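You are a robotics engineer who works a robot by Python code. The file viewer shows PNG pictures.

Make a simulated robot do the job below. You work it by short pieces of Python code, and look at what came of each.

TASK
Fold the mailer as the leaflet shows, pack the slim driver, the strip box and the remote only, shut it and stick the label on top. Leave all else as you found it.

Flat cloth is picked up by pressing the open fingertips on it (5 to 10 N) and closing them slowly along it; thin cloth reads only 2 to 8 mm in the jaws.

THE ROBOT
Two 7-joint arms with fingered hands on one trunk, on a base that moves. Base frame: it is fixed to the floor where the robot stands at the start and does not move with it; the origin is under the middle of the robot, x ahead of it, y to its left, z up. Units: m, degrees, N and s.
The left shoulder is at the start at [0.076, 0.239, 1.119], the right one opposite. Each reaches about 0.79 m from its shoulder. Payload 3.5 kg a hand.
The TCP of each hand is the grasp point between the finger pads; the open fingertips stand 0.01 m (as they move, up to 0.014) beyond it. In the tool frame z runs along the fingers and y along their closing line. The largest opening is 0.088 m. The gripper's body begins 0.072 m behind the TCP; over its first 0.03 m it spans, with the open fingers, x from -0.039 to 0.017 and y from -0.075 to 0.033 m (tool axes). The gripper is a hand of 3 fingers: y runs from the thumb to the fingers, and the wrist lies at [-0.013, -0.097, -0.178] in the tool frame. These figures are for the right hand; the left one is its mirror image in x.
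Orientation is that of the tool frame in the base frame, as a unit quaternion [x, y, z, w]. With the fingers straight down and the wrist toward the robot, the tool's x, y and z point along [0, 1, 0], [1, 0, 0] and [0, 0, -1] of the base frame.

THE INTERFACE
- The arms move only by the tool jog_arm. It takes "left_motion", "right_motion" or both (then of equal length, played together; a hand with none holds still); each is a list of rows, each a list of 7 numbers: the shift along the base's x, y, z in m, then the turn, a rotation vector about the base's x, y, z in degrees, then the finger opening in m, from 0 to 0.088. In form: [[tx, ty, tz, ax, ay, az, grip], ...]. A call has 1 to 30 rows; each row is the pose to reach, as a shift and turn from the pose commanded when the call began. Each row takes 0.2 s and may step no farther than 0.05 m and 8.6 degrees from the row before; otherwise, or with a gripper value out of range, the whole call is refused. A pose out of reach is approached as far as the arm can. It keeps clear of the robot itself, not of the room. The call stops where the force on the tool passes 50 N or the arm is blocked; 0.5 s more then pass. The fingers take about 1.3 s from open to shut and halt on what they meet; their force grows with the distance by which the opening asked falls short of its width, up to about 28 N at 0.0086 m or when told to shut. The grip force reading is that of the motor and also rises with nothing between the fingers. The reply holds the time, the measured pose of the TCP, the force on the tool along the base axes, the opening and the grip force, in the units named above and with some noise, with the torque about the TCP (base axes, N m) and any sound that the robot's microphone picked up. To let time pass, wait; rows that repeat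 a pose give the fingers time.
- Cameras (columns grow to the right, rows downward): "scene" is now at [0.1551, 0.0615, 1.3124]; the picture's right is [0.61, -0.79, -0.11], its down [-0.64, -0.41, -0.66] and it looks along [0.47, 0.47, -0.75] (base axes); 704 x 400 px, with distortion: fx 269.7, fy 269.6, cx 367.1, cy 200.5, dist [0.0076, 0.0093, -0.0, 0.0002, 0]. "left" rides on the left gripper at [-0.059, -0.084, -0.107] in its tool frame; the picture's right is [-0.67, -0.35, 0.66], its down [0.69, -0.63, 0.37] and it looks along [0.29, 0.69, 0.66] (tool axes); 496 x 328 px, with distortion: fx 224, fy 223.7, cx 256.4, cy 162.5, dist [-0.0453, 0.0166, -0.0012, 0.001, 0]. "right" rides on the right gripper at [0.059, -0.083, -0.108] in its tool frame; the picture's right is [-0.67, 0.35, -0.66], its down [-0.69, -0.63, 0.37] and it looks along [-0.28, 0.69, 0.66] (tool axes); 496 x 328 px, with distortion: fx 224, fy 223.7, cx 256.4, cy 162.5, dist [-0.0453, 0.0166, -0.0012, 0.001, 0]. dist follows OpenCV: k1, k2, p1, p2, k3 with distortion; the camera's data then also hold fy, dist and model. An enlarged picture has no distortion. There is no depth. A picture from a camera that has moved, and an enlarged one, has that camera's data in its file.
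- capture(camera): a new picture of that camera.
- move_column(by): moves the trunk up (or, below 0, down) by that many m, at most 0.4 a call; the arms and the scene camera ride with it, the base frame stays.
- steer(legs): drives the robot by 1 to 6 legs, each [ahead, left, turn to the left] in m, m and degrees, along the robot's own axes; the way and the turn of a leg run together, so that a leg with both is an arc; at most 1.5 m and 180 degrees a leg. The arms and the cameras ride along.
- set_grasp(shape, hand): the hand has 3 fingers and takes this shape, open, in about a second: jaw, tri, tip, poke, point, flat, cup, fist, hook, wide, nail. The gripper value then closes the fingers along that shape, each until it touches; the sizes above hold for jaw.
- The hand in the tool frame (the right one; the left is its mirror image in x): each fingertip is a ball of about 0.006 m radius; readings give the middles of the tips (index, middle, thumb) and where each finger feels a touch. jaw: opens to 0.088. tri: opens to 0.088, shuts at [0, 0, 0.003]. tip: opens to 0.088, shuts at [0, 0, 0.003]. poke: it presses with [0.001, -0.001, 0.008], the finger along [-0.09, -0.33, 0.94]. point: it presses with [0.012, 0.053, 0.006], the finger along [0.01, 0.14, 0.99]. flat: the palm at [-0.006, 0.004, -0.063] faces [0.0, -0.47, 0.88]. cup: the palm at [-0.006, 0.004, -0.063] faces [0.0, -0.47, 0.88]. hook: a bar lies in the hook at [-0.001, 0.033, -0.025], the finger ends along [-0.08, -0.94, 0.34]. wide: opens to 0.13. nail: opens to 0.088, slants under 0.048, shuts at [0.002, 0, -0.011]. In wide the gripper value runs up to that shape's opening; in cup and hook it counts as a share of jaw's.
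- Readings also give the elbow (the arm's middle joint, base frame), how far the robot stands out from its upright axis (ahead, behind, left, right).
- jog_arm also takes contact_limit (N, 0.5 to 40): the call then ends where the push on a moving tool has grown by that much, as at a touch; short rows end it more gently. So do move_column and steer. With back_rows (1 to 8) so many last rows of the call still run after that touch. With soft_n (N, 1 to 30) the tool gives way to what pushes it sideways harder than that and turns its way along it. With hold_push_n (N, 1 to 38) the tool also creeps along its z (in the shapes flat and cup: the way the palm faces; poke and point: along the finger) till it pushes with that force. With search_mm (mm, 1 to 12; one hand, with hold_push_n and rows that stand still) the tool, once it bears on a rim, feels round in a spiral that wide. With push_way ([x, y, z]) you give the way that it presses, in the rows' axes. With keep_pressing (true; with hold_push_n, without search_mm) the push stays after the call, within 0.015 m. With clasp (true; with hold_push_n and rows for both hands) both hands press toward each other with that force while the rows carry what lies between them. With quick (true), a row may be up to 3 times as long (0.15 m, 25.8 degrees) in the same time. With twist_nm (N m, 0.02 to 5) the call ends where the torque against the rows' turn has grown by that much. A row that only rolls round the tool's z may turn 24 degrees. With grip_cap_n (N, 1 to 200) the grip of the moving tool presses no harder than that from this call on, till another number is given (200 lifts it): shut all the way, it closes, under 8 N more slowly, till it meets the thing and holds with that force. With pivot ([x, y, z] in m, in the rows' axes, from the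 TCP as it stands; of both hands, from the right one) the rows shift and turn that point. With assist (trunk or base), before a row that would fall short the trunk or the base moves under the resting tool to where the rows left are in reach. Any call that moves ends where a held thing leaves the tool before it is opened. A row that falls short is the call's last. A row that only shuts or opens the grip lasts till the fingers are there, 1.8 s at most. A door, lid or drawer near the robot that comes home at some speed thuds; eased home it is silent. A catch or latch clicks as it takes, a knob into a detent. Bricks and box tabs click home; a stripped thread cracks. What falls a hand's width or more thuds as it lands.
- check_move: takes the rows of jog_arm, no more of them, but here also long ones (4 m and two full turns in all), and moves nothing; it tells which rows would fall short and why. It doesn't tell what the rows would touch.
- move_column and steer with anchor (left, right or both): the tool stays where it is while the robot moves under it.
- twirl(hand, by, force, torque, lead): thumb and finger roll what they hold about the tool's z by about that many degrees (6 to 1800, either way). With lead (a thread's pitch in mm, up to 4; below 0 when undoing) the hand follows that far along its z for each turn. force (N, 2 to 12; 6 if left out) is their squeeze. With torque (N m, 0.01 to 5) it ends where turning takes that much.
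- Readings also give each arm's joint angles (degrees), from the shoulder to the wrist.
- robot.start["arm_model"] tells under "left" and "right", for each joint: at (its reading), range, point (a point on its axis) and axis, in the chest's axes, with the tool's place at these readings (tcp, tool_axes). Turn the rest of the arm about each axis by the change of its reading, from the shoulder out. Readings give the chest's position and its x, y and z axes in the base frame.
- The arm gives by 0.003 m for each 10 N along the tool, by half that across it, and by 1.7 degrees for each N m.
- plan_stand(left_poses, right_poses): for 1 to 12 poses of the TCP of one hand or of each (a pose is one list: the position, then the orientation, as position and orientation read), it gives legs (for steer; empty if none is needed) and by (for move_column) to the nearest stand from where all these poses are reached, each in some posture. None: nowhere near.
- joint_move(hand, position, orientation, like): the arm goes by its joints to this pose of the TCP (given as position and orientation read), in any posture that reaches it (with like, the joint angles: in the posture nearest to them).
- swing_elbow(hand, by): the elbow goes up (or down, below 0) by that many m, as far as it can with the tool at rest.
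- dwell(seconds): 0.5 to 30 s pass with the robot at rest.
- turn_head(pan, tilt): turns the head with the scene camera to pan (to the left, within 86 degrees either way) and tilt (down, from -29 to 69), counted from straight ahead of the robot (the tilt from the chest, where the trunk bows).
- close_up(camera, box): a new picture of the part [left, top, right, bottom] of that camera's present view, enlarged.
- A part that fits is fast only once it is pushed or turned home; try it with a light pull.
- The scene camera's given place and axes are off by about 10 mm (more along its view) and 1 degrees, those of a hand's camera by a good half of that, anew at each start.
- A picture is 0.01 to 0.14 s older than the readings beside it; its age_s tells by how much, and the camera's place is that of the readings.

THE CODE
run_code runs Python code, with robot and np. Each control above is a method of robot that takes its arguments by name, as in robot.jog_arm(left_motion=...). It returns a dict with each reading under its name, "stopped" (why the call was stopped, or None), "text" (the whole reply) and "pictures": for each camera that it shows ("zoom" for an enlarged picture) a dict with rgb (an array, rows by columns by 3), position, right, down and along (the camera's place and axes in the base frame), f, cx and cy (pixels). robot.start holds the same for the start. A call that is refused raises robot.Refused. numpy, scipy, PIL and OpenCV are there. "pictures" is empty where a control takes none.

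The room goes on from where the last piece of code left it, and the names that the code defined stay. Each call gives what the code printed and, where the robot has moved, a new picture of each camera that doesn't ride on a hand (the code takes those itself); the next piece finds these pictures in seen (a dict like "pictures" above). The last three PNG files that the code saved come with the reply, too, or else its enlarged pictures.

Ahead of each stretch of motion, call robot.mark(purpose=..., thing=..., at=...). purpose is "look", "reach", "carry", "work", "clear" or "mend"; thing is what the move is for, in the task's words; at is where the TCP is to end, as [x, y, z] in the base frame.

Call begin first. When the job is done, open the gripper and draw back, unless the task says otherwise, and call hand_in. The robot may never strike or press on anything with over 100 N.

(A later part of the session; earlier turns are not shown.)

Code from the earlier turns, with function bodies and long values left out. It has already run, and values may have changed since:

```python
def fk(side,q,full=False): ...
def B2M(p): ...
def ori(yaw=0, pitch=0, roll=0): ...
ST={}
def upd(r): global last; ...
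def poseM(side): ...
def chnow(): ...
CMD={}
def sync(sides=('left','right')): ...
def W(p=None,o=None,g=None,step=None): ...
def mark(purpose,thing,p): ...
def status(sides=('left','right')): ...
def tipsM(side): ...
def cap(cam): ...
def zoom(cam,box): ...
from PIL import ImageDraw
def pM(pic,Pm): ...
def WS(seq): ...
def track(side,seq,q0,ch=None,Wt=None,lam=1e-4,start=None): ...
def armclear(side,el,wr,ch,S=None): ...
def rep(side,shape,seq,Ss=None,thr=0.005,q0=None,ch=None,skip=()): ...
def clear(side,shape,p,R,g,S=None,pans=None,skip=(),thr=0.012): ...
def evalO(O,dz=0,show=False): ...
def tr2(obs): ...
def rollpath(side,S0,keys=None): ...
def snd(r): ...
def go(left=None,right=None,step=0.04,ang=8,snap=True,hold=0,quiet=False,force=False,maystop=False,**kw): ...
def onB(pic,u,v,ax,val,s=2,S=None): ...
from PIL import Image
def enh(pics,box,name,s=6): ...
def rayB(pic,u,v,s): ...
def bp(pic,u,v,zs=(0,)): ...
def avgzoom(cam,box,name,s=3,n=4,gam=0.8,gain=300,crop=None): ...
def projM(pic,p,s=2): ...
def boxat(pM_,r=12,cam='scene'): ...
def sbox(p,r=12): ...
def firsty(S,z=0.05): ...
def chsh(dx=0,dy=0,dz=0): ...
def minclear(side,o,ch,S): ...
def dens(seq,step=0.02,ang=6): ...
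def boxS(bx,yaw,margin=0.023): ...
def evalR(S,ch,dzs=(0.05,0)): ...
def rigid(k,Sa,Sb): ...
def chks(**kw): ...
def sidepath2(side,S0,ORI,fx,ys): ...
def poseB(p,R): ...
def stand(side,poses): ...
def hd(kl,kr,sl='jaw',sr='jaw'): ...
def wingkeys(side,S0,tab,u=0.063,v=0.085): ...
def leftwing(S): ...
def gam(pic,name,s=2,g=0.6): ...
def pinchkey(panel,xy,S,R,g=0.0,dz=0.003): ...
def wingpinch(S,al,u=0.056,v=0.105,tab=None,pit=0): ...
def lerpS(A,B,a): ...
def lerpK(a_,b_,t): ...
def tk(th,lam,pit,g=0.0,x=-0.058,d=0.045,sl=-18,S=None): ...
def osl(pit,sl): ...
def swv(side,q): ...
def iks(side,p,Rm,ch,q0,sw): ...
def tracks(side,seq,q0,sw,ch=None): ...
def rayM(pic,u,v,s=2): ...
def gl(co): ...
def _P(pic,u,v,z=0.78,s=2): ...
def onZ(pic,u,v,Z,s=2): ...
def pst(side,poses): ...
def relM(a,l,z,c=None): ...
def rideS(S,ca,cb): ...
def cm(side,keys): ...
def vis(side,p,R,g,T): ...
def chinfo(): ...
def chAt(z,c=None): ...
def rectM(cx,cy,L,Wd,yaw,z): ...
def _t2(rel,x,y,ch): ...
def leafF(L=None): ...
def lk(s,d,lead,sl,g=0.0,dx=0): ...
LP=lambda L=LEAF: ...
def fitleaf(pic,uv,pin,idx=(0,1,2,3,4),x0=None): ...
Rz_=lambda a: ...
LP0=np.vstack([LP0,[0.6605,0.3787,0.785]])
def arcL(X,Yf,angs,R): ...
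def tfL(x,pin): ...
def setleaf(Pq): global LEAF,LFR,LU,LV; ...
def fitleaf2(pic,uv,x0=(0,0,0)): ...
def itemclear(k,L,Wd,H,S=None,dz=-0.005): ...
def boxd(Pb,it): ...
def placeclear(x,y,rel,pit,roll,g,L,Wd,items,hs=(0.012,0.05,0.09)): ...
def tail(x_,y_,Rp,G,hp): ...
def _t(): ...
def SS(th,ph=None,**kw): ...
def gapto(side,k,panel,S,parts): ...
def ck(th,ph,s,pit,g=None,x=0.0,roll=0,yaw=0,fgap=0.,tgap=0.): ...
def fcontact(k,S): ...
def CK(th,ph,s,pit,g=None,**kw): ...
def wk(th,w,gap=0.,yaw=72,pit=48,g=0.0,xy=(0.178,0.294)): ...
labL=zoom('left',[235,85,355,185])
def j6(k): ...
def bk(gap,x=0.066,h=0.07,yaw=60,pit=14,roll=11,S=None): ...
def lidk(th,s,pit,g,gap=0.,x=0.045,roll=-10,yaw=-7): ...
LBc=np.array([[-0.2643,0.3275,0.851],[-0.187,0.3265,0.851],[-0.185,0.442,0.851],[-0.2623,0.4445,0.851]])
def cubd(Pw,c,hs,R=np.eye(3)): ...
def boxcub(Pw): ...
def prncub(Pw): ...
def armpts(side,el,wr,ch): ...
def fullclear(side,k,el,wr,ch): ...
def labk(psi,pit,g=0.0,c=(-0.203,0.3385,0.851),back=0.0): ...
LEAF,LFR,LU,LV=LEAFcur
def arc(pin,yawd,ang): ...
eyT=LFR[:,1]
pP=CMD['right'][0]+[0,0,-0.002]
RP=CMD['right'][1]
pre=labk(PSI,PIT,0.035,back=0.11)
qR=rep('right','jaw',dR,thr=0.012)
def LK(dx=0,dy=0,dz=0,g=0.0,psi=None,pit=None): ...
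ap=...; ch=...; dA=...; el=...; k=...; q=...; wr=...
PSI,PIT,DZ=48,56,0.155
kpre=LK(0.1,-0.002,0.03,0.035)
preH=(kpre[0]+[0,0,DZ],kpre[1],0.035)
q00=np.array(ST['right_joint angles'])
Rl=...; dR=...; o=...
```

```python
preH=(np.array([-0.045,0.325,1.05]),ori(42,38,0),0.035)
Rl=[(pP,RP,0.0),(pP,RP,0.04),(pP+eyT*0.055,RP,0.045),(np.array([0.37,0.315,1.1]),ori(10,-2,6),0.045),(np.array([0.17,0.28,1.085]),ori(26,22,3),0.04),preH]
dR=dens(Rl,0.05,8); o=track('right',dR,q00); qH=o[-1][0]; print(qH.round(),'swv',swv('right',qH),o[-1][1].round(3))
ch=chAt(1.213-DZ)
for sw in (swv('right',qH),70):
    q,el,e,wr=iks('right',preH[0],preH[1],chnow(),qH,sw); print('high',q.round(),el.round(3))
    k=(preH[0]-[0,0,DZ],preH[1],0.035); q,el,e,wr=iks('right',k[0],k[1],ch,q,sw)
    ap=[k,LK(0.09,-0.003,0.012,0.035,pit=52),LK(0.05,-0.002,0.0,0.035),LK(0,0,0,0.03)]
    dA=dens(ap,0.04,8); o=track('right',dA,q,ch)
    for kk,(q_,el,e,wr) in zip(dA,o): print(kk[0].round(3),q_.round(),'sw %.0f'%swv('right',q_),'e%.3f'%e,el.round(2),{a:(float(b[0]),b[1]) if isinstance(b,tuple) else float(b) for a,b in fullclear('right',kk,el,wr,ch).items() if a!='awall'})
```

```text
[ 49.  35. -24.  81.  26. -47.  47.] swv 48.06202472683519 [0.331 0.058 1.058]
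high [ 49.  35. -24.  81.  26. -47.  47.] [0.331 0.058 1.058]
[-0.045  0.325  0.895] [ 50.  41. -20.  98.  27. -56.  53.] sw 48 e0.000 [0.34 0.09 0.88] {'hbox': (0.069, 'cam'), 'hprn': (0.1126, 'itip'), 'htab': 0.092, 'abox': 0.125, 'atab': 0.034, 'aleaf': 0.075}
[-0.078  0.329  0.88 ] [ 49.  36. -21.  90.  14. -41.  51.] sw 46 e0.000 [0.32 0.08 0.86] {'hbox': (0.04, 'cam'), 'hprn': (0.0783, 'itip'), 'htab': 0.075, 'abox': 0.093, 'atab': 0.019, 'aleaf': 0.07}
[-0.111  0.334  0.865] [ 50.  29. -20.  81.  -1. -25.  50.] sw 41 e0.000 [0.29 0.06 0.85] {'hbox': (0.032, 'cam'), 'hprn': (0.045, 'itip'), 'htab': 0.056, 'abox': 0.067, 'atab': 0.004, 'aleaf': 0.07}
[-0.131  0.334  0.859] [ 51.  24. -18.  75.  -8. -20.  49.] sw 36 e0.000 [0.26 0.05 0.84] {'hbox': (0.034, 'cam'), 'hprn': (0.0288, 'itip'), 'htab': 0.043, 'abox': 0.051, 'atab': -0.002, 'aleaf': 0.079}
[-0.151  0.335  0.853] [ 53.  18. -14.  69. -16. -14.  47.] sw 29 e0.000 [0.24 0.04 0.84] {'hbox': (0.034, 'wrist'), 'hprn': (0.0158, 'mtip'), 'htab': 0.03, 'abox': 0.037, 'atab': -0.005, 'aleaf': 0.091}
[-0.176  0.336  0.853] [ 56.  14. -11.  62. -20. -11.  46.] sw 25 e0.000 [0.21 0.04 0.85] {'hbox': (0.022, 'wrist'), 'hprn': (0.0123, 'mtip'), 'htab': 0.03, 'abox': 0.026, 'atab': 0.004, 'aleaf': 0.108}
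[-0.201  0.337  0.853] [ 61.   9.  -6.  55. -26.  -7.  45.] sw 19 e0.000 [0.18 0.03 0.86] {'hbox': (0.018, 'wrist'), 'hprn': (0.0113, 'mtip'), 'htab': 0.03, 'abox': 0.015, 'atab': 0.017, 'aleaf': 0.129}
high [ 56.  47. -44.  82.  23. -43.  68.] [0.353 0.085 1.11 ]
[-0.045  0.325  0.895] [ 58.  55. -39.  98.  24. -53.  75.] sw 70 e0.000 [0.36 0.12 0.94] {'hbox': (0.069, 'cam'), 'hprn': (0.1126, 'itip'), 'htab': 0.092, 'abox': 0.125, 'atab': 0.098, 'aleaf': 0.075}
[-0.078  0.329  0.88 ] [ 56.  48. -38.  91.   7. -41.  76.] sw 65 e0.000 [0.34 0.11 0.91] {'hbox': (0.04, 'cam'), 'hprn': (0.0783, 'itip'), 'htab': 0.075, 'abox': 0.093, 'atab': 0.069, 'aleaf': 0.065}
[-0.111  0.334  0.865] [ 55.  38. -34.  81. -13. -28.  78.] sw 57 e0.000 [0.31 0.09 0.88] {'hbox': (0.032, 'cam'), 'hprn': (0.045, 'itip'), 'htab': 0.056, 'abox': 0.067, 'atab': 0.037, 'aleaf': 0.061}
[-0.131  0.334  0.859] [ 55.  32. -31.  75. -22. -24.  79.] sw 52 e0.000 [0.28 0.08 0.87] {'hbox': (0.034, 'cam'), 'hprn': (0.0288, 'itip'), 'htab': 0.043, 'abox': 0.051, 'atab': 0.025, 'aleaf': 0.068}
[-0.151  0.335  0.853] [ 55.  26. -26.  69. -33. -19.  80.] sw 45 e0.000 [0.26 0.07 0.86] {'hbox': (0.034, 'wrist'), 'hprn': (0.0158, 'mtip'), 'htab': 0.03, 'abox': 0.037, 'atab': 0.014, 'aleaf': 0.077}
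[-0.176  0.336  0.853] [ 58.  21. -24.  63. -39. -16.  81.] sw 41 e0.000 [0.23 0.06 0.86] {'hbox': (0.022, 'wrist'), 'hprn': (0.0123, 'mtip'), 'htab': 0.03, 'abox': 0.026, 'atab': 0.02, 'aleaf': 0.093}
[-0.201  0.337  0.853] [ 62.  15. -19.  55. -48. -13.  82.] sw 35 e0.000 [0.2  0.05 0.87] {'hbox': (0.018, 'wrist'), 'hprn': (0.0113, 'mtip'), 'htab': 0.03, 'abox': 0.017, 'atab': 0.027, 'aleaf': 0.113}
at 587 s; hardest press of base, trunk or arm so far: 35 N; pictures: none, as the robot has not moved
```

```python
preH=(np.array([-0.05,0.318,1.045]),ori(PSI,PIT,0),0.035)
Rl=[(pP,RP,0.0),(pP,RP,0.04),(pP+eyT*0.055,RP,0.045),(np.array([0.37,0.31,1.1]),ori(10,0,6),0.045),(np.array([0.16,0.27,1.085]),ori(27,32,3),0.04),preH]
dR=dens(Rl,0.05,8); qH=rep('right','jaw',dR,thr=0.015); print('swv',swv('right',qH))
for sw in (72,):
    q,el,e,wr=iks('right',preH[0],preH[1],chnow(),qH,sw); print('high',q.round(),el.round(3))
    k=(preH[0]-[0,0,DZ],preH[1],0.035); q,el,e,wr=iks('right',k[0],k[1],ch,q,sw)
    ap=[k,LK(0.09,-0.003,0.012,0.035),LK(0.05,-0.002,0.0,0.035),LK(0,0,0,0.03)]
    dA=dens(ap,0.04,8); o=track('right',dA,q,ch)
    for kk,(q_,el,e,wr) in zip(dA,o): print(kk[0].round(3),q_.round(),'sw %.0f'%swv('right',q_),'e%.3f'%e,el.round(2),{a:(float(b[0]),b[1]) if isinstance(b,tuple) else float(b) for a,b in fullclear('right',kk,el,wr,ch).items() if a!='awall'})
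kl=(CMD['left'][0]-[0,0,DZ],CMD['left'][1],0.02); ql=np.array(ST['left_joint angles'])
q,el,e,wr=iks('left',kl[0],kl[1],ch,ql,swv('left',ql)); print('left low',swv('left',ql),q.round(),el.round(3),fullclear('left',kl,el,wr,ch))
```

```text
0 [0.443 0.333 1.023] g0.000 [ 14  72  15  77  96 -98  48]  el [0.56 0.01 1.13] mid/LEAF:9.7 itip/LEAF:0.0 thumb/LEAF:6.0 mtip/LEAF:2.2 ttip/LEAF:-8.0 index/LEAF:7.3 
1 [0.443 0.333 1.023] g0.040 [ 14  72  15  77  96 -98  48]  el [0.56 0.01 1.13] ttip/LEAF:10.9 
2 [0.443 0.346 1.047] g0.042 [  20   74   13   72   97 -100   47]  el [0.55 0.02 1.15] ttip/LEAF:12.1 
3 [0.444 0.359 1.072] g0.045 [  27   76   10   67   98 -103   46]  el [0.54 0.04 1.16]  
4 [0.407 0.335 1.086] g0.045 [  18   77   14   83   97 -100   54]  el [0.56 0.02 1.16]  
5 [0.37 0.31 1.1 ] g0.045 [ 13  77  17  96  94 -98  61]  el [0.57 0.01 1.15]  
6 [0.328 0.302 1.097] g0.044 [ 14  73  16 104  86 -94  64]  el [0.56 0.01 1.13]  
7 [0.286 0.294 1.094] g0.043 [ 15  69  12 111  76 -90  65]  el [0.55 0.01 1.11]  
8 [0.244 0.286 1.091] g0.042 [ 18  64   8 116  66 -87  67]  el [0.53 0.01 1.09]  
9 [0.202 0.278 1.088] g0.041 [ 20  59   3 119  55 -83  67]  el [0.51 0.02 1.07]  
10 [0.16  0.27  1.085] g0.040 [ 22  53  -2 120  43 -79  66]  el [0.49 0.02 1.05]  
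11 [0.118 0.28  1.077] g0.039 [ 25  49  -7 115  34 -68  61]  el [0.46 0.02 1.03]  
12 [0.076 0.289 1.069] g0.038 [ 28  45 -12 109  25 -57  57]  el [0.44 0.02 1.03]  
13 [0.034 0.299 1.061] g0.037 [ 32  40 -15 101  17 -45  54]  el [0.41 0.03 1.02]  
14 [-0.008  0.308  1.053] g0.036 [ 36  36 -18  91   9 -32  50]  el [0.38 0.03 1.02]  
15 [-0.05   0.318  1.045] g0.035 [ 40  30 -19  80   0 -17  47]  el [0.34 0.03 1.02]  
swv 41.23317686273296
high [ 50.  46. -46.  80. -31. -26. 107.] [0.369 0.073 1.083]
[-0.05   0.318  0.89 ] [ 51.  55. -42.  96. -22. -35. 103.] sw 72 e0.000 [0.38 0.11 0.92] {'hbox': (0.056, 'cam'), 'hprn': (0.1133, 'itip'), 'htab': 0.067, 'abox': 0.111, 'atab': 0.071, 'aleaf': 0.056}
[-0.081  0.326  0.877] [ 54.  49. -43.  89. -26. -33. 103.] sw 70 e0.000 [0.35 0.11 0.91] {'hbox': (0.037, 'cam'), 'hprn': (0.0797, 'itip'), 'htab': 0.054, 'abox': 0.088, 'atab': 0.058, 'aleaf': 0.054}
[-0.111  0.334  0.865] [ 57.  42. -43.  80. -31. -30. 104.] sw 67 e0.000 [0.31 0.1  0.9 ] {'hbox': (0.032, 'cam'), 'hprn': (0.0466, 'itip'), 'htab': 0.042, 'abox': 0.065, 'atab': 0.046, 'aleaf': 0.057}
[-0.131  0.334  0.859] [ 59.  38. -43.  75. -34. -29. 105.] sw 66 e0.000 [0.29 0.1  0.9 ] {'hbox': (0.034, 'cam'), 'hprn': (0.0296, 'itip'), 'htab': 0.036, 'abox': 0.05, 'atab': 0.04, 'aleaf': 0.062}
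[-0.151  0.335  0.853] [ 61.  34. -43.  70. -38. -28. 107.] sw 64 e0.000 [0.27 0.1  0.89] {'hbox': (0.034, 'wrist'), 'hprn': (0.0158, 'mtip'), 'htab': 0.03, 'abox': 0.037, 'atab': 0.034, 'aleaf': 0.068}
[-0.176  0.336  0.853] [ 64.  30. -43.  63. -42. -26. 108.] sw 63 e0.000 [0.24 0.09 0.9 ] {'hbox': (0.022, 'wrist'), 'hprn': (0.0123, 'mtip'), 'htab': 0.03, 'abox': 0.026, 'atab': 0.034, 'aleaf': 0.081}
[-0.201  0.337  0.853] [ 67.  25. -42.  55. -48. -24. 112.] sw 61 e0.000 [0.21 0.08 0.9 ] {'hbox': (0.018, 'wrist'), 'hprn': (0.0113, 'mtip'), 'htab': 0.03, 'abox': 0.02, 'atab': 0.034, 'aleaf': 0.096}
left low 38.75549902527842 [  42.   24.  -25.  136.   36. -112.   89.] [-0.231 -0.346  0.815] {'hbox': (np.float64(0.026), 'ttip'), 'hprn': (np.float64(0.3398), 'itip'), 'htab': np.float64(0.116), 'abox': np.float64(0.054), 'atab': np.float64(0.128), 'awall': np.float64(0.062), 'aleaf': np.float64(0.51)}
at 587 s; hardest press of base, trunk or arm so far: 35 N; pictures: none, as the robot has not moved
```

```python
mark('clear','leaflet',Rl[2][0])
r=go(right=[W(pP,RP,0.0),W(pP,RP,0.04),W(*Rl[2],0.02)],maystop=True)
ps=cap('scene'); gam(ps,'a.png',2,0.8)
im=Image.open('a.png'); dr=ImageDraw.Draw(im)
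for p in LP0:
    u,v=(pM(ps,p)[0]+.5)*2-.5; dr.ellipse([u-3,v-3,u+3,v+3],outline=(255,0,0))
im.save('a.png')
```

```text
t 589.7 stopped: None
right p [0.444  0.3551 1.0711] ypr [  4.8 -11.2   7.9] F [-0.  -0.5  0.2] w 0.0441 gf 0.0 el [0.54 0.03 1.17] q [  25   76   10   68  100 -103   46]
  resync right [ 0.0004 -0.004  -0.0006]
at 590 s; hardest press of base, trunk or arm so far: 35 N; pictures: scene, a.png
```

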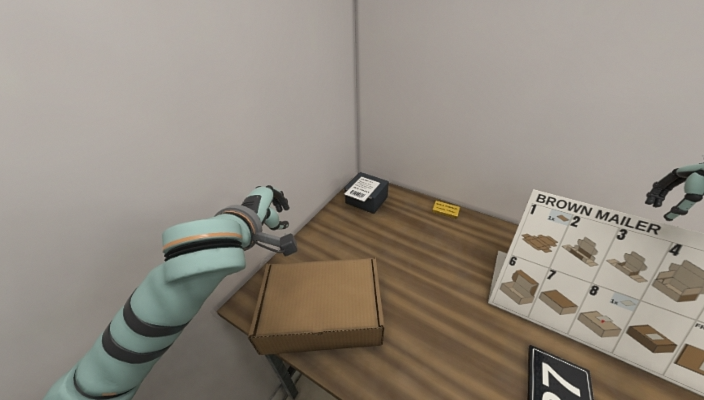

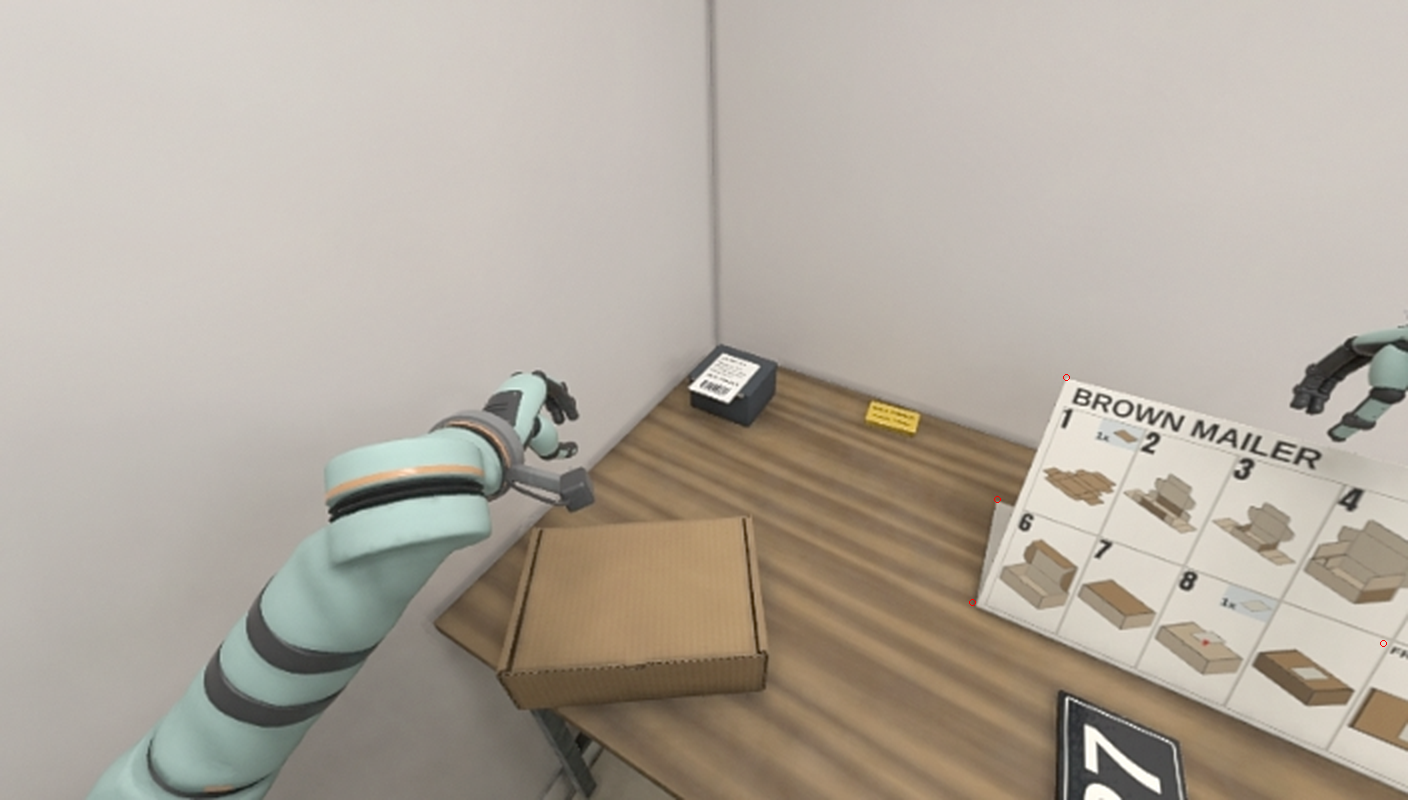

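```python
mark('reach','label',LK()[0])
r=go(right=WS(Rl[3:]),step=0.045,snap=False)
qn=np.array(ST['right_joint angles']); print('swv',swv('right',qn))
q,el,e,wr=iks('right',CMD['right'][0],CMD['right'][1],chnow(),qn,72)
by=float(el[2]-ST['right_elbow'][2]); print('by',by)
if by>0.015:
    r=upd(robot.swing_elbow(hand='right',by=by)); sync(['right']); status(['right']); print('swv',swv('right',np.array(ST['right_joint angles'])))
```

```text
t 593.3 stopped: None
right p [-0.0495  0.3204  1.0408] ypr [47.6 55.8 -0.2] F [0.3 0.2 0.5] w 0.0357 gf 0.1 el [0.34 0.02 1.02] q [ 40  30 -18  80   1 -17  45]
  resync right [ 0.0005  0.0024 -0.0042]
swv 40.50983788837186
by 0.06641604850636806
t 594.6 stopped: None
right p [-0.0491  0.3205  1.0408] ypr [47.7 55.9 -0.3] F [1.2 0.4 0.2] w 0.0357 gf 0.1 el [0.37 0.07 1.08] q [ 49  45 -44  80 -31 -26 105]
swv 69.47833656522135
at 595 s; hardest press of base, trunk or arm so far: 35 N; pictures: scene
```

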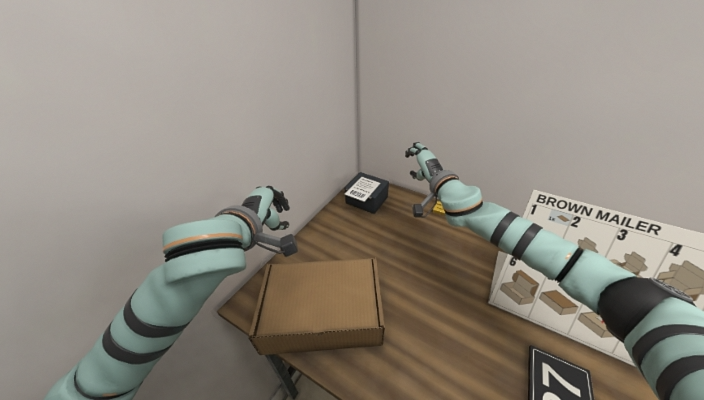

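```python
def armnow():
    ch=chnow(); out={}
    for s_ in ('left','right'):
        q=np.array(ST[s_+'_joint angles']); t,R,pp,aa=fk(s_,q,True); el=ch[1]@pp[3]+ch[0]; wr=ch[1]@pp[5]+ch[0]
        out[s_]={a:(float(b[0]),b[1]) if isinstance(b,tuple) else float(b) for a,b in fullclear(s_,(poseM(s_)[0],poseM(s_)[1],CMD[s_][2]),el,wr,ch).items()}; out[s_]['sw']=round(float(swv(s_,q)))
    return out
r=upd(robot.move_column(by=-0.10)); sync(); status(); A=armnow(); print(A)
if A['left']['awall']>0.045 and A['right']['aleaf']>0.05 and A['right']['atab']>0.08 and A['left']['hbox'][0]>0.065:
    r=upd(robot.move_column(by=-0.05)); sync(); status(); print(armnow())
chinfo()
pr=cap('right'); gam(pr,'a.png',2,0.7)
```

```text
t 596.3 stopped: None
left p [-0.1803 -0.0053  0.9722] ypr [ 32.3  27.8 -15.3] F [ 0.1  0.2 -0.2] w 0.0195 gf 0.1 el [-0.08 -0.32  0.83] q [  33   -6  -10  133   23 -107   54]
right p [-0.0478  0.3198  0.9446] ypr [47.8 55.8 -0.1] F [ 0.4 -0.8  0. ] w 0.0357 gf 0.1 el [0.35 0.05 0.9 ] q [ 41  36 -19  91   0 -24  54]
{'left': {'hbox': (0.086, 'ttip'), 'hprn': (0.356, 'itip'), 'htab': 0.176, 'abox': 0.089, 'atab': 0.116, 'awall': 0.178, 'aleaf': 0.532, 'sw': 2}, 'right': {'hbox': (0.079, 'cam'), 'hprn': (0.145, 'ttip'), 'htab': 0.122, 'abox': 0.135, 'atab': 0.058, 'awall': 0.412, 'aleaf': 0.088, 'sw': 44}}
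chest z 1.109 fwd 0.031 bow 10.9 shR [ 0.342 -0.182  1.101] shL [-0.05  -0.458  1.101] [-0.188, 0.266] 35 N swv 2 44
at 596 s; hardest press of base, trunk or arm so far: 35 N; pictures: scene, a.png
```

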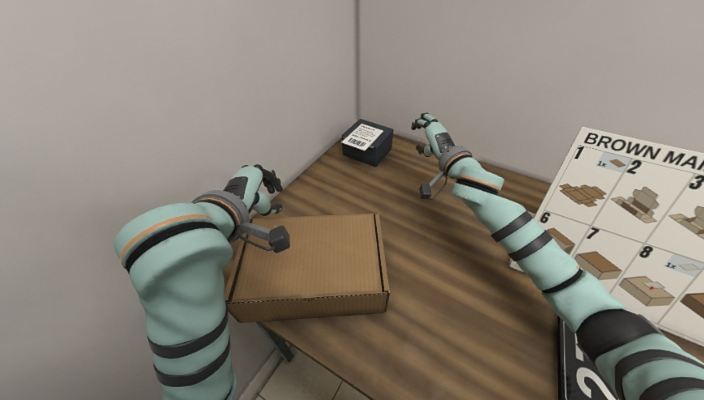

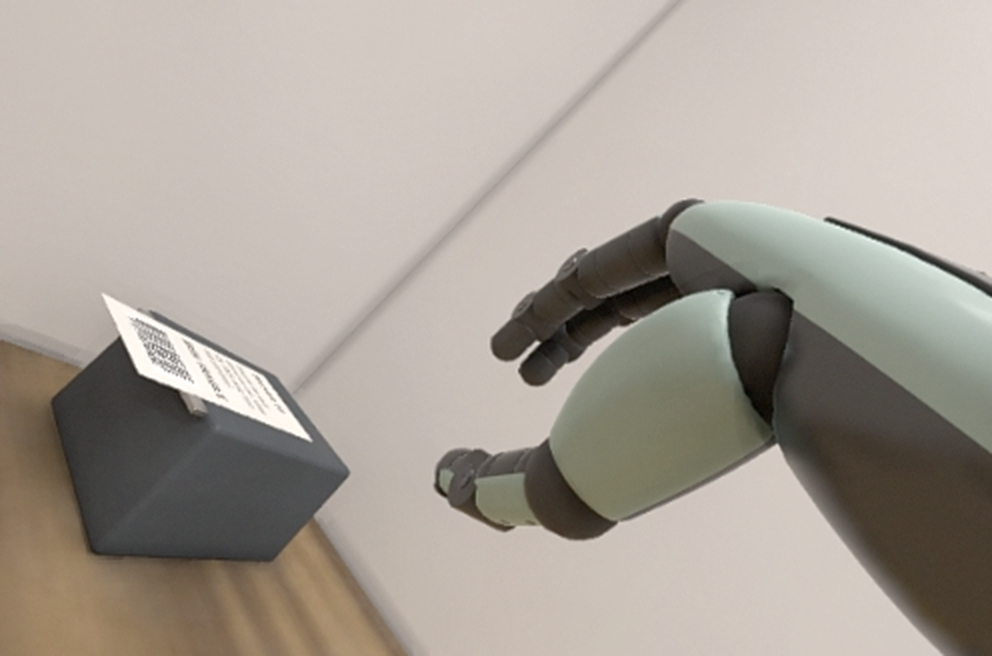

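```python
r=upd(robot.move_column(by=-0.045,anchor='right')); sync(); status(); A=armnow(); print(A); chinfo()
qn=np.array(ST['right_joint angles'])
for sw in (70,78):
    q,el,e,wr=iks('right',CMD['right'][0],CMD['right'][1],chnow(),qn,sw); print(sw,'el',el.round(3),q.round())
    ap=[CMD['right'],LK(0.09,-0.003,0.02,0.035),LK(0.05,-0.002,0.0,0.035),LK(0,0,0,0.03)]
    dA=dens(ap,0.05,8); o=track('right',dA,q,chnow())
    for kk,(q_,el,e,wr) in zip(dA,o): print(kk[0].round(3),q_.round(),'sw %.0f'%swv('right',q_),'e%.3f'%e,el.round(2),{a:(float(b[0]),b[1]) if isinstance(b,tuple) else float(b) for a,b in fullclear('right',kk,el,wr,chnow()).items() if a!='awall'})
```

```text
t 597.8 stopped: None
left p [-0.1806 -0.006   0.9252] ypr [ 32.3  27.7 -15.3] F [-0.   0.4 -0.8] w 0.0194 gf 0.1 el [-0.18 -0.32  0.79] q [  40   12  -18  137   34 -117   78]
right p [-0.0493  0.3211  0.9433] ypr [47.9 55.9  0. ] F [0.9 0.  0.5] w 0.0357 gf 0.0 el [0.36 0.08 0.87] q [ 45  42 -17 101  10 -35  54]
{'left': {'hbox': (0.039, 'ttip'), 'hprn': (0.343, 'itip'), 'htab': 0.129, 'abox': 0.049, 'atab': 0.105, 'awall': 0.118, 'aleaf': 0.514, 'sw': 25}, 'right': {'hbox': (0.078, 'cam'), 'hprn': (0.1428, 'ttip'), 'htab': 0.121, 'abox': 0.135, 'atab': 0.022, 'awall': 0.412, 'aleaf': 0.073, 'sw': 46}}
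chest z 1.059 fwd 0.051 bow 14.8 shR [ 0.331 -0.166  1.049] shL [-0.061 -0.442  1.049] [-0.143, 0.311] 35 N swv 25 46
70 el [0.384 0.118 0.935] [ 54.  57. -37. 101.  -6. -37.  90.]
[-0.049  0.321  0.943] [ 54.  57. -37. 101.  -6. -37.  90.] sw 70 e0.000 [0.38 0.12 0.94] {'hbox': (0.078, 'cam'), 'hprn': (0.1428, 'ttip'), 'htab': 0.121, 'abox': 0.133, 'atab': 0.09, 'aleaf': 0.07}
[-0.08   0.327  0.908] [ 54.  48. -37.  92. -15. -33.  90.] sw 65 e0.000 [0.35 0.11 0.91] {'hbox': (0.043, 'cam'), 'hprn': (0.0987, 'itip'), 'htab': 0.085, 'abox': 0.097, 'atab': 0.064, 'aleaf': 0.06}
[-0.111  0.334  0.873] [ 55.  39. -36.  81. -26. -28.  92.] sw 60 e0.000 [0.31 0.1  0.89] {'hbox': (0.032, 'cam'), 'hprn': (0.0517, 'itip'), 'htab': 0.05, 'abox': 0.066, 'atab': 0.04, 'aleaf': 0.059}
[-0.151  0.335  0.853] [ 58.  30. -35.  70. -37. -23.  95.] sw 54 e0.000 [0.27 0.08 0.88] {'hbox': (0.034, 'wrist'), 'hprn': (0.0158, 'mtip'), 'htab': 0.03, 'abox': 0.037, 'atab': 0.03, 'aleaf': 0.07}
[-0.176  0.336  0.853] [ 61.  26. -34.  63. -42. -22.  96.] sw 52 e0.000 [0.24 0.08 0.88] {'hbox': (0.022, 'wrist'), 'hprn': (0.0123, 'mtip'), 'htab': 0.03, 'abox': 0.026, 'atab': 0.034, 'aleaf': 0.084}
[-0.201  0.337  0.853] [ 64.  21. -31.  56. -50. -19.  99.] sw 49 e0.000 [0.21 0.07 0.89] {'hbox': (0.018, 'wrist'), 'hprn': (0.0113, 'mtip'), 'htab': 0.03, 'abox': 0.019, 'atab': 0.034, 'aleaf': 0.1}
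78 el [0.388 0.127 0.962] [ 59.  61. -45. 101. -10. -39. 101.]
[-0.049  0.321  0.943] [ 59.  61. -45. 101. -10. -39. 101.] sw 77 e0.000 [0.39 0.13 0.96] {'hbox': (0.078, 'cam'), 'hprn': (0.1428, 'ttip'), 'htab': 0.121, 'abox': 0.133, 'atab': 0.117, 'aleaf': 0.071}
[-0.08   0.327  0.908] [ 59.  53. -46.  92. -18. -36. 102.] sw 74 e0.000 [0.35 0.12 0.93] {'hbox': (0.043, 'cam'), 'hprn': (0.0987, 'itip'), 'htab': 0.085, 'abox': 0.097, 'atab': 0.089, 'aleaf': 0.06}
[-0.111  0.334  0.873] [ 59.  44. -45.  82. -29. -32. 105.] sw 70 e0.000 [0.32 0.11 0.91] {'hbox': (0.032, 'cam'), 'hprn': (0.0517, 'itip'), 'htab': 0.05, 'abox': 0.066, 'atab': 0.054, 'aleaf': 0.057}
[-0.151  0.335  0.853] [ 62.  35. -45.  70. -38. -29. 108.] sw 66 e0.000 [0.27 0.1  0.9 ] {'hbox': (0.034, 'wrist'), 'hprn': (0.0158, 'mtip'), 'htab': 0.03, 'abox': 0.037, 'atab': 0.034, 'aleaf': 0.066}
[-0.176  0.336  0.853] [ 65.  31. -45.  64. -42. -27. 110.] sw 65 e0.000 [0.24 0.1  0.9 ] {'hbox': (0.022, 'wrist'), 'hprn': (0.0123, 'mtip'), 'htab': 0.03, 'abox': 0.026, 'atab': 0.034, 'aleaf': 0.078}
[-0.201  0.337  0.853] [ 68.  26. -44.  56. -47. -25. 113.] sw 64 e0.000 [0.21 0.09 0.91] {'hbox': (0.018, 'wrist'), 'hprn': (0.0113, 'mtip'), 'htab': 0.03, 'abox': 0.02, 'atab': 0.034, 'aleaf': 0.093}
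at 598 s; hardest press of base, trunk or arm so far: 35 N; pictures: scene
```

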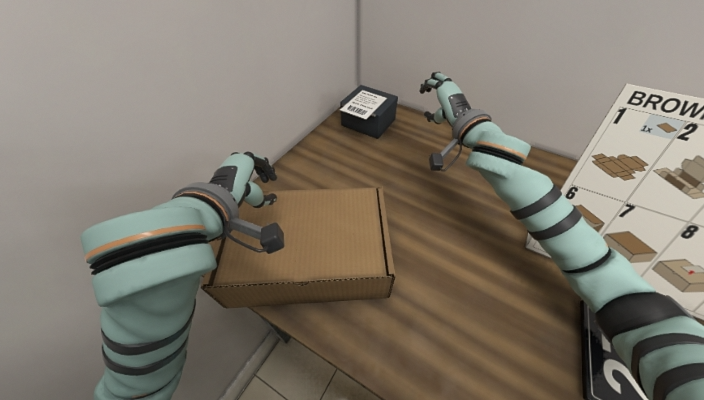

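```python
print([l for l in last['text'].split('\n') if 'press' in l or 'leant' in l or 'sound' in l])
r=upd(robot.swing_elbow(hand='right',by=0.095)); sync(['right']); status(['right']); print(armnow()['right'])
ws=WS([LK(0.09,-0.003,0.02,0.035),LK(0.05,-0.004,0.0,0.035)])
if swv('right',np.array(ST['right_joint angles']))>68:
    r=go(right=ws,step=0.03); print(armnow()['right'])
pr=cap('right'); gam(pr,'a.png',2,0.7)
im=Image.open('a.png'); dr=ImageDraw.Draw(im)
for p in LBc:
    u,v=(pM(pr,p)[0]+.5)*2-.5; dr.ellipse([u-3,v-3,u+3,v+3],outline=(255,0,0))
im.save('a.png')
zs2=zoom('scene',[325,70,425,150]); gam(zs2,'b.png',2,0.7)
```

```text
['hardest press of base, trunk or arm so far: 35 N']
t 598.9 stopped: None
right p [-0.0487  0.3198  0.9432] ypr [47.8 55.9  0.1] F [ 0.1 -0.2  0. ] w 0.0357 gf 0.0 el [0.39 0.12 0.96] q [ 57  61 -43 102  -9 -39  99]
{'hbox': (0.078, 'cam'), 'hprn': (0.1436, 'ttip'), 'htab': 0.121, 'abox': 0.135, 'atab': 0.112, 'awall': 0.411, 'aleaf': 0.071, 'sw': 76}
t 600.8 stopped: None
right p [-0.1527  0.3342  0.8523] ypr [48.3 56.  -0. ] F [-0.3  0.7  0.5] w 0.0358 gf 0.1 el [0.27 0.1  0.9 ] q [ 61  35 -43  72 -37 -28 105]
{'hbox': (0.033, 'wrist'), 'hprn': (0.0151, 'mtip'), 'htab': 0.029, 'abox': 0.036, 'atab': 0.036, 'awall': 0.308, 'aleaf': 0.067, 'sw': 64}
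at 601 s; hardest press of base, trunk or arm so far: 35 N; pictures: scene, a.png, b.png
```

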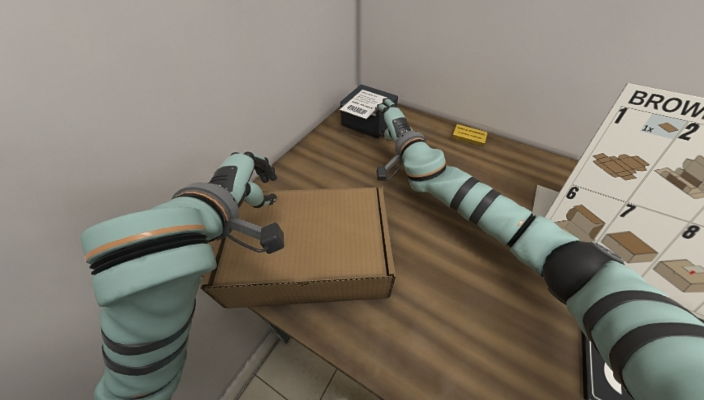

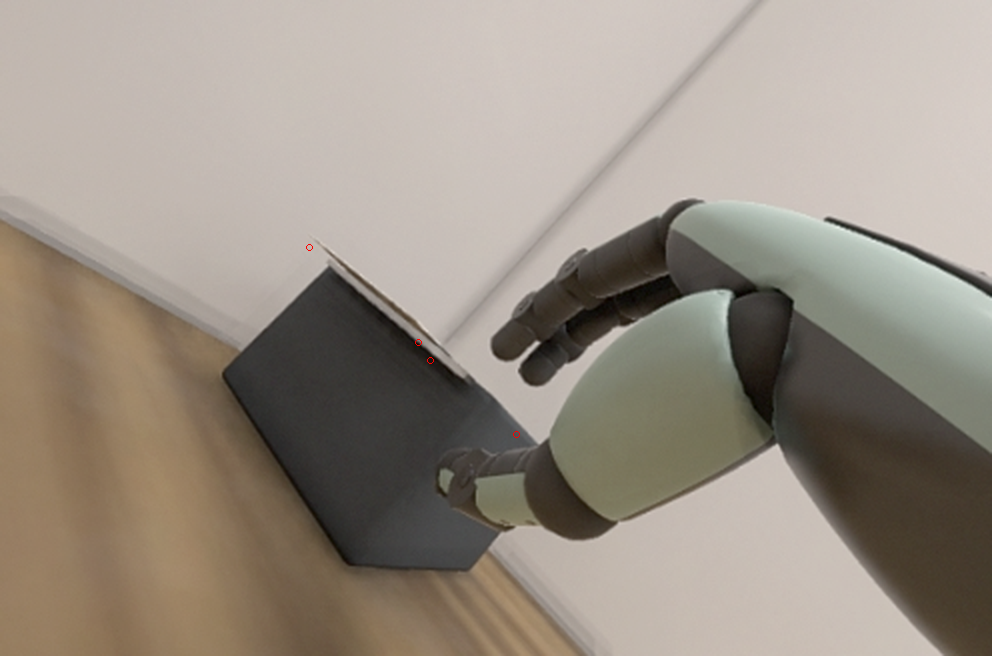

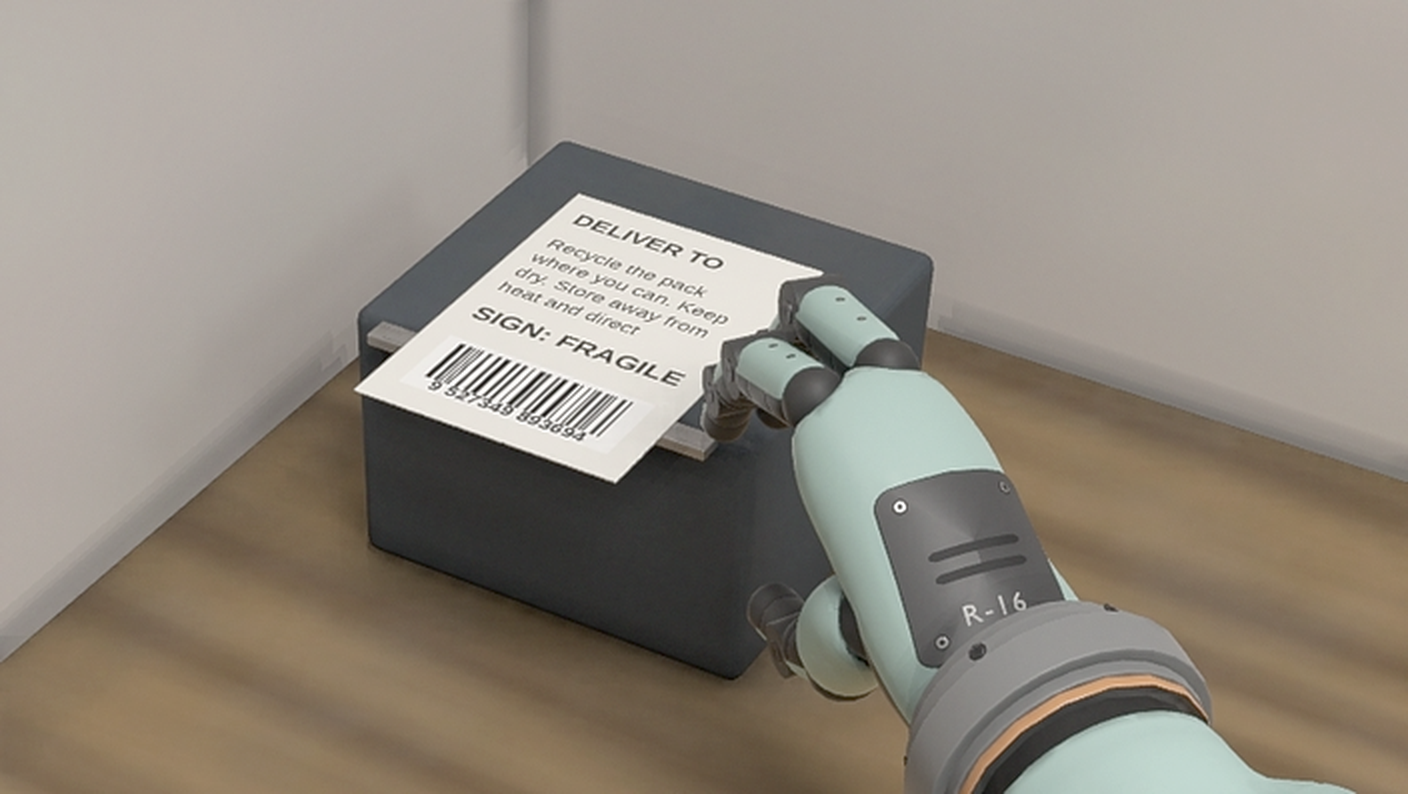

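```python
zr=avgzoom('right',[135,105,275,205],'a.png',s=2,gam=0.65)
print(zr['rgb'].shape,B2M(zr['position']))
```

```text
(324, 496, 3) [-0.0945  0.2087  0.847 ]
at 601 s; hardest press of base, trunk or arm so far: 35 N; pictures: a.png
```

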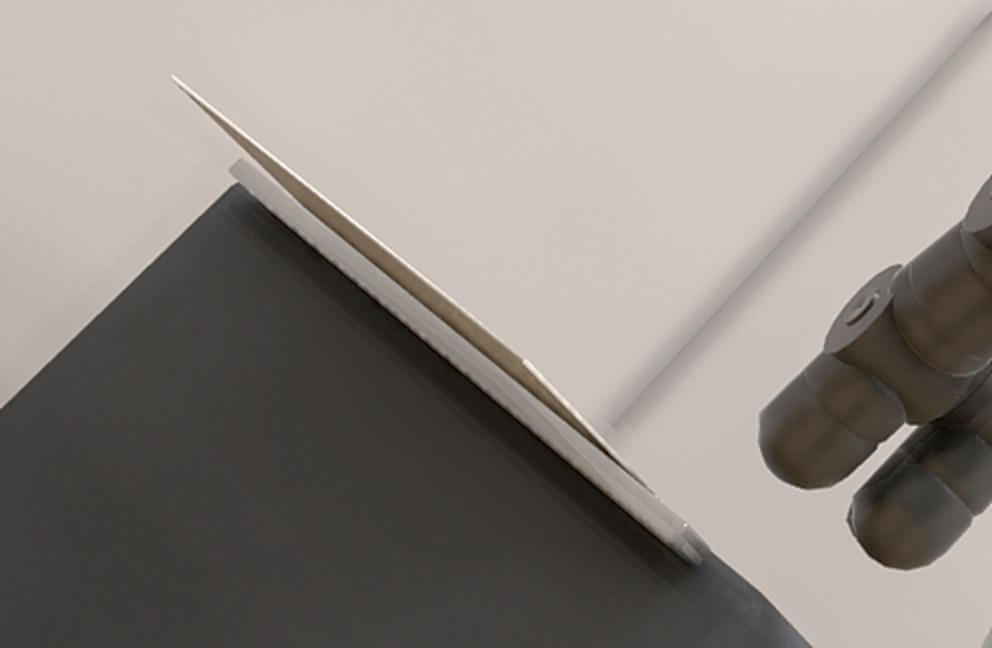

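```python
for k,(a,b,c) in {'NL':((173,76),(356,391),(330,533)),'NR':((526,361),(615,483),(571,479)),'lipR':((686,524),(704,454),(607,408)),'lipL':((238,160),(367,337),(301,480))}.items():
    p,e=tr2([(zr,*a),(zs2,*b)]); p3,e3=tr2([(zr,*a),(zs2,*b),(labL,*c)]); p4,e4=tr2([(zr,*a),(labL,*c)]); print(k,p.round(4),np.round(e,4),'|3:',p3.round(4),np.round(e3,4),'|RL',p4.round(4))
tt=tipsM('right'); print(tt)
print('tips in zoom',((pM(zr,tt)+.5)*2-.5).round(), 'seen (806,440),(903,520)')
print('tips in head',((pM(zs2,tt)+.5)*2-.5).round(), 'seen index ~(727,422), thumb ~(768,605)')
```

```text
NL [-0.2623  0.3219  0.8555] [0.0004 0.0004] |3: [-0.2624  0.3229  0.8556] [0.0013 0.0004 0.0016] |RL [-0.2623  0.323   0.8558]
NR [-0.1873  0.3204  0.8556] [0.0005 0.0005] |3: [-0.1866  0.3212  0.8559] [0.0016 0.0006 0.0023] |RL [-0.1864  0.3214  0.856 ]
lipR [-0.1749  0.3441  0.8547] [0.0006 0.0006] |3: [-0.1742  0.3448  0.8549] [0.0016 0.0005 0.002 ] |RL [-0.1741  0.345   0.855 ]
lipL [-0.2745  0.3468  0.8539] [0.0004 0.0004] |3: [-0.2743  0.3478  0.854 ] [0.0013 0.0005 0.0018] |RL [-0.2742  0.3479  0.8542]
[[-0.1675  0.3407  0.8701]
 [-0.1591  0.3518  0.8706]
 [-0.1443  0.3267  0.8312]]
tips in zoom [[822. 444.]
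 [907. 523.]
 [671. 858.]] seen (806,440),(903,520)
tips in head [[726. 415.]
 [777. 401.]
 [774. 608.]] seen index ~(727,422), thumb ~(768,605)
at 601 s; hardest press of base, trunk or arm so far: 35 N; pictures: none, as the robot has not moved
```

```python
LBc=np.array([[-0.2630,0.3225,0.8556],[-0.1865,0.3212,0.8556],[-0.1845,0.4382,0.8556],[-0.261,0.4395,0.8556]])
cL=np.array([-0.205,0.3338,0.8556])
def LK(dx=0,dy=0,dz=0,g=0.0):
    k=labk(PSI,PIT,g,c=cL); return (k[0]+[dx,dy,dz],k[1],g)
r=go(right=WS([LK(0.025,0,0,0.032),LK(0,0,0,0.022)]),step=0.015); print(armnow()['right']); print(tipsM('right'))
zr=avgzoom('right',[170,130,330,250],'a.png',s=2,gam=0.65)
zs2=zoom('scene',[325,70,425,150]); gam(zs2,'b.png',2,0.7)
```

```text
t 602.7 stopped: None
right p [-0.2029  0.3316  0.8571] ypr [48.3 56.1 -0.1] F [0.1 0.3 0.6] w 0.0211 gf 0.0 el [0.22 0.08 0.9 ] q [ 67  26 -42  59 -43 -26 107]
{'hbox': (0.013, 'wrist'), 'hprn': (0.0126, 'mtip'), 'htab': 0.034, 'abox': 0.016, 'atab': 0.04, 'awall': 0.256, 'aleaf': 0.093, 'sw': 61}
[[-0.2161  0.3361  0.8694]
 [-0.2058  0.3465  0.8701]
 [-0.1981  0.327   0.8406]]
at 603 s; hardest press of base, trunk or arm so far: 35 N; pictures: scene, a.png, b.png
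```

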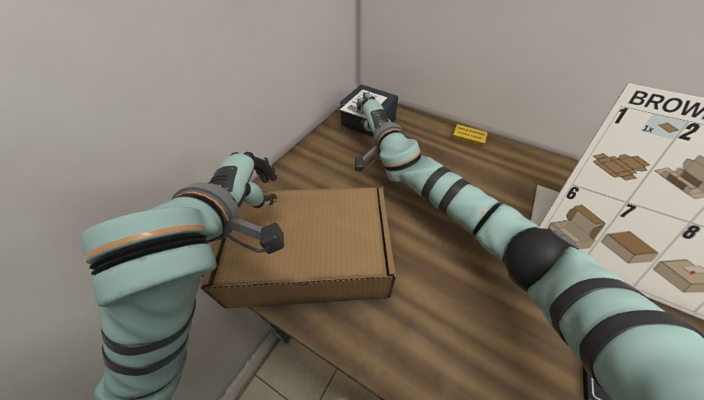

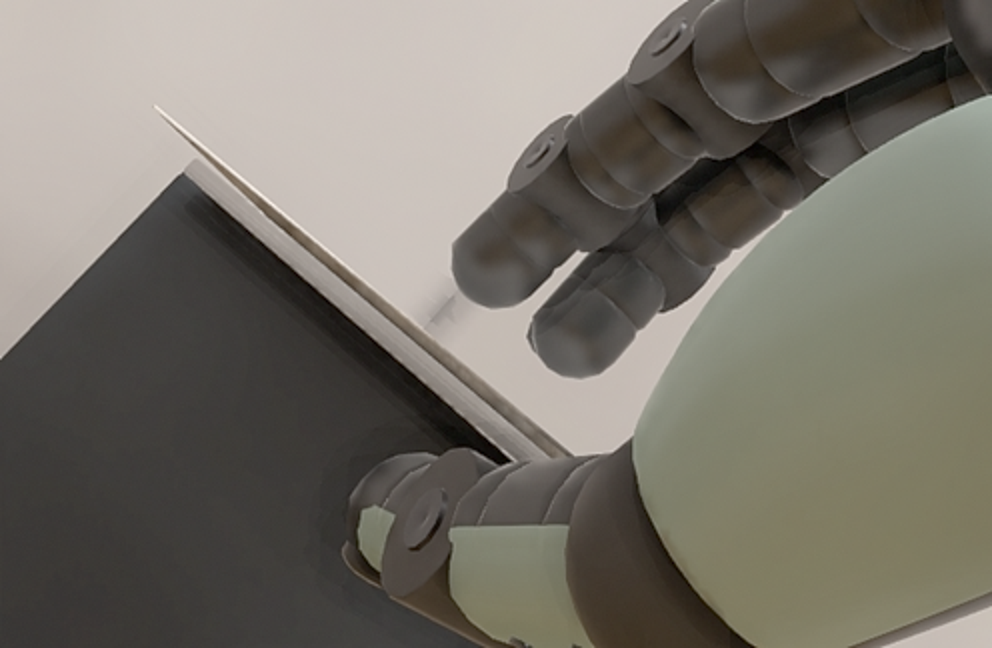

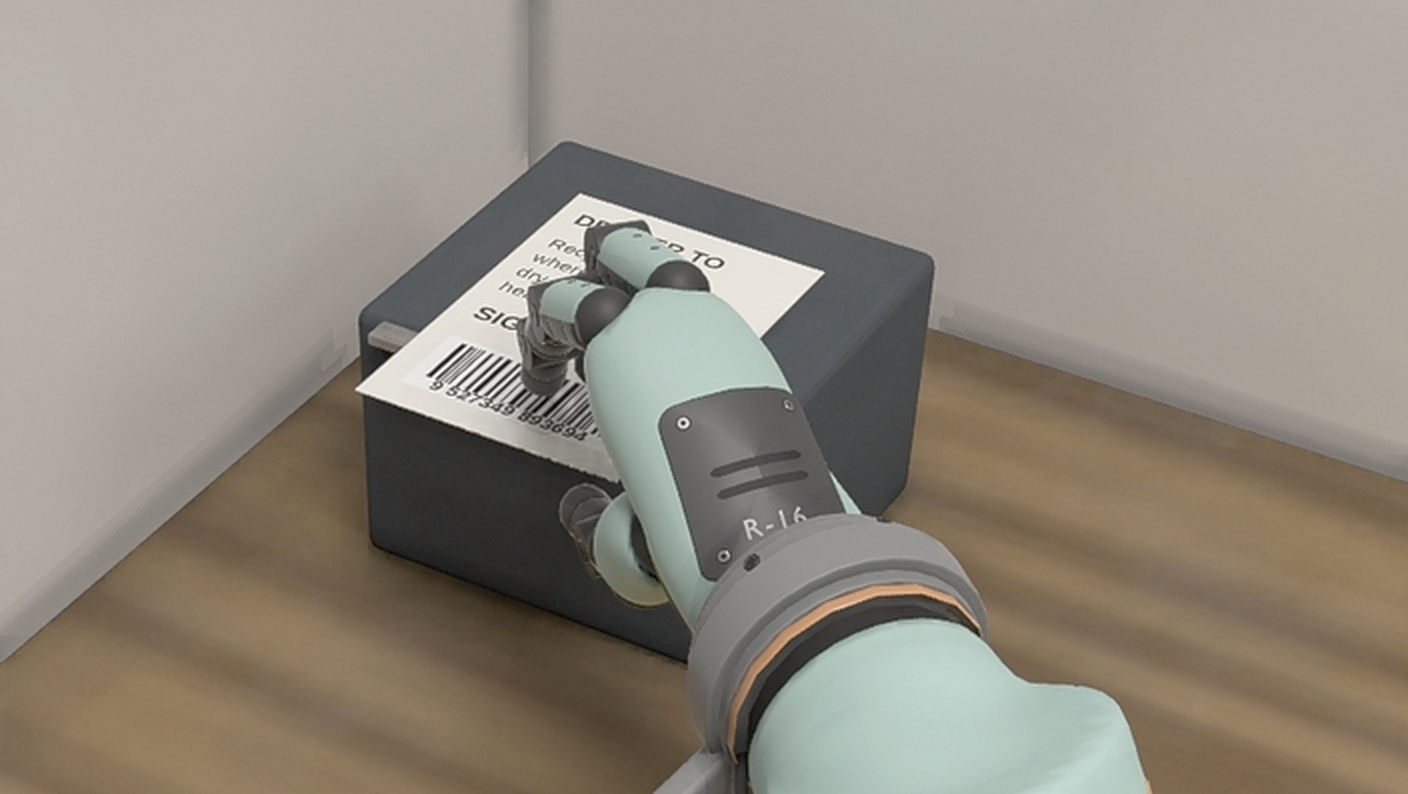

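```python
k=CMD['right']
r=go(right=[W(k[0],k[1],0.008),W(k[0],k[1],0.0)],grip_cap_n=10,hold=2,maystop=True); print(tipsM('right'))
zr=avgzoom('right',[170,130,330,250],'a.png',s=2,gam=0.65)
zs2=zoom('scene',[325,70,425,150]); gam(zs2,'b.png',2,0.7)
```

```text
t 604.6 stopped: None
right p [-0.2034  0.3313  0.8578] ypr [48.3 56.2 -0. ] F [ 0.6 -0.1  3.9] w 0.0018 gf 8.9 el [0.22 0.08 0.9 ] q [ 67  26 -42  59 -44 -25 107]
  > right_touch: [[0.0066, 0.0023, 0.0044], [-0.0131, 0.0043, 0.0079], [-0.0006, -0.0084, -0.0109]]
[[-0.2104  0.3301  0.8591]
 [-0.2024  0.341   0.8621]
 [-0.2025  0.3295  0.8504]]
at 605 s; hardest press of base, trunk or arm so far: 35 N; pictures: scene, a.png, b.png
```

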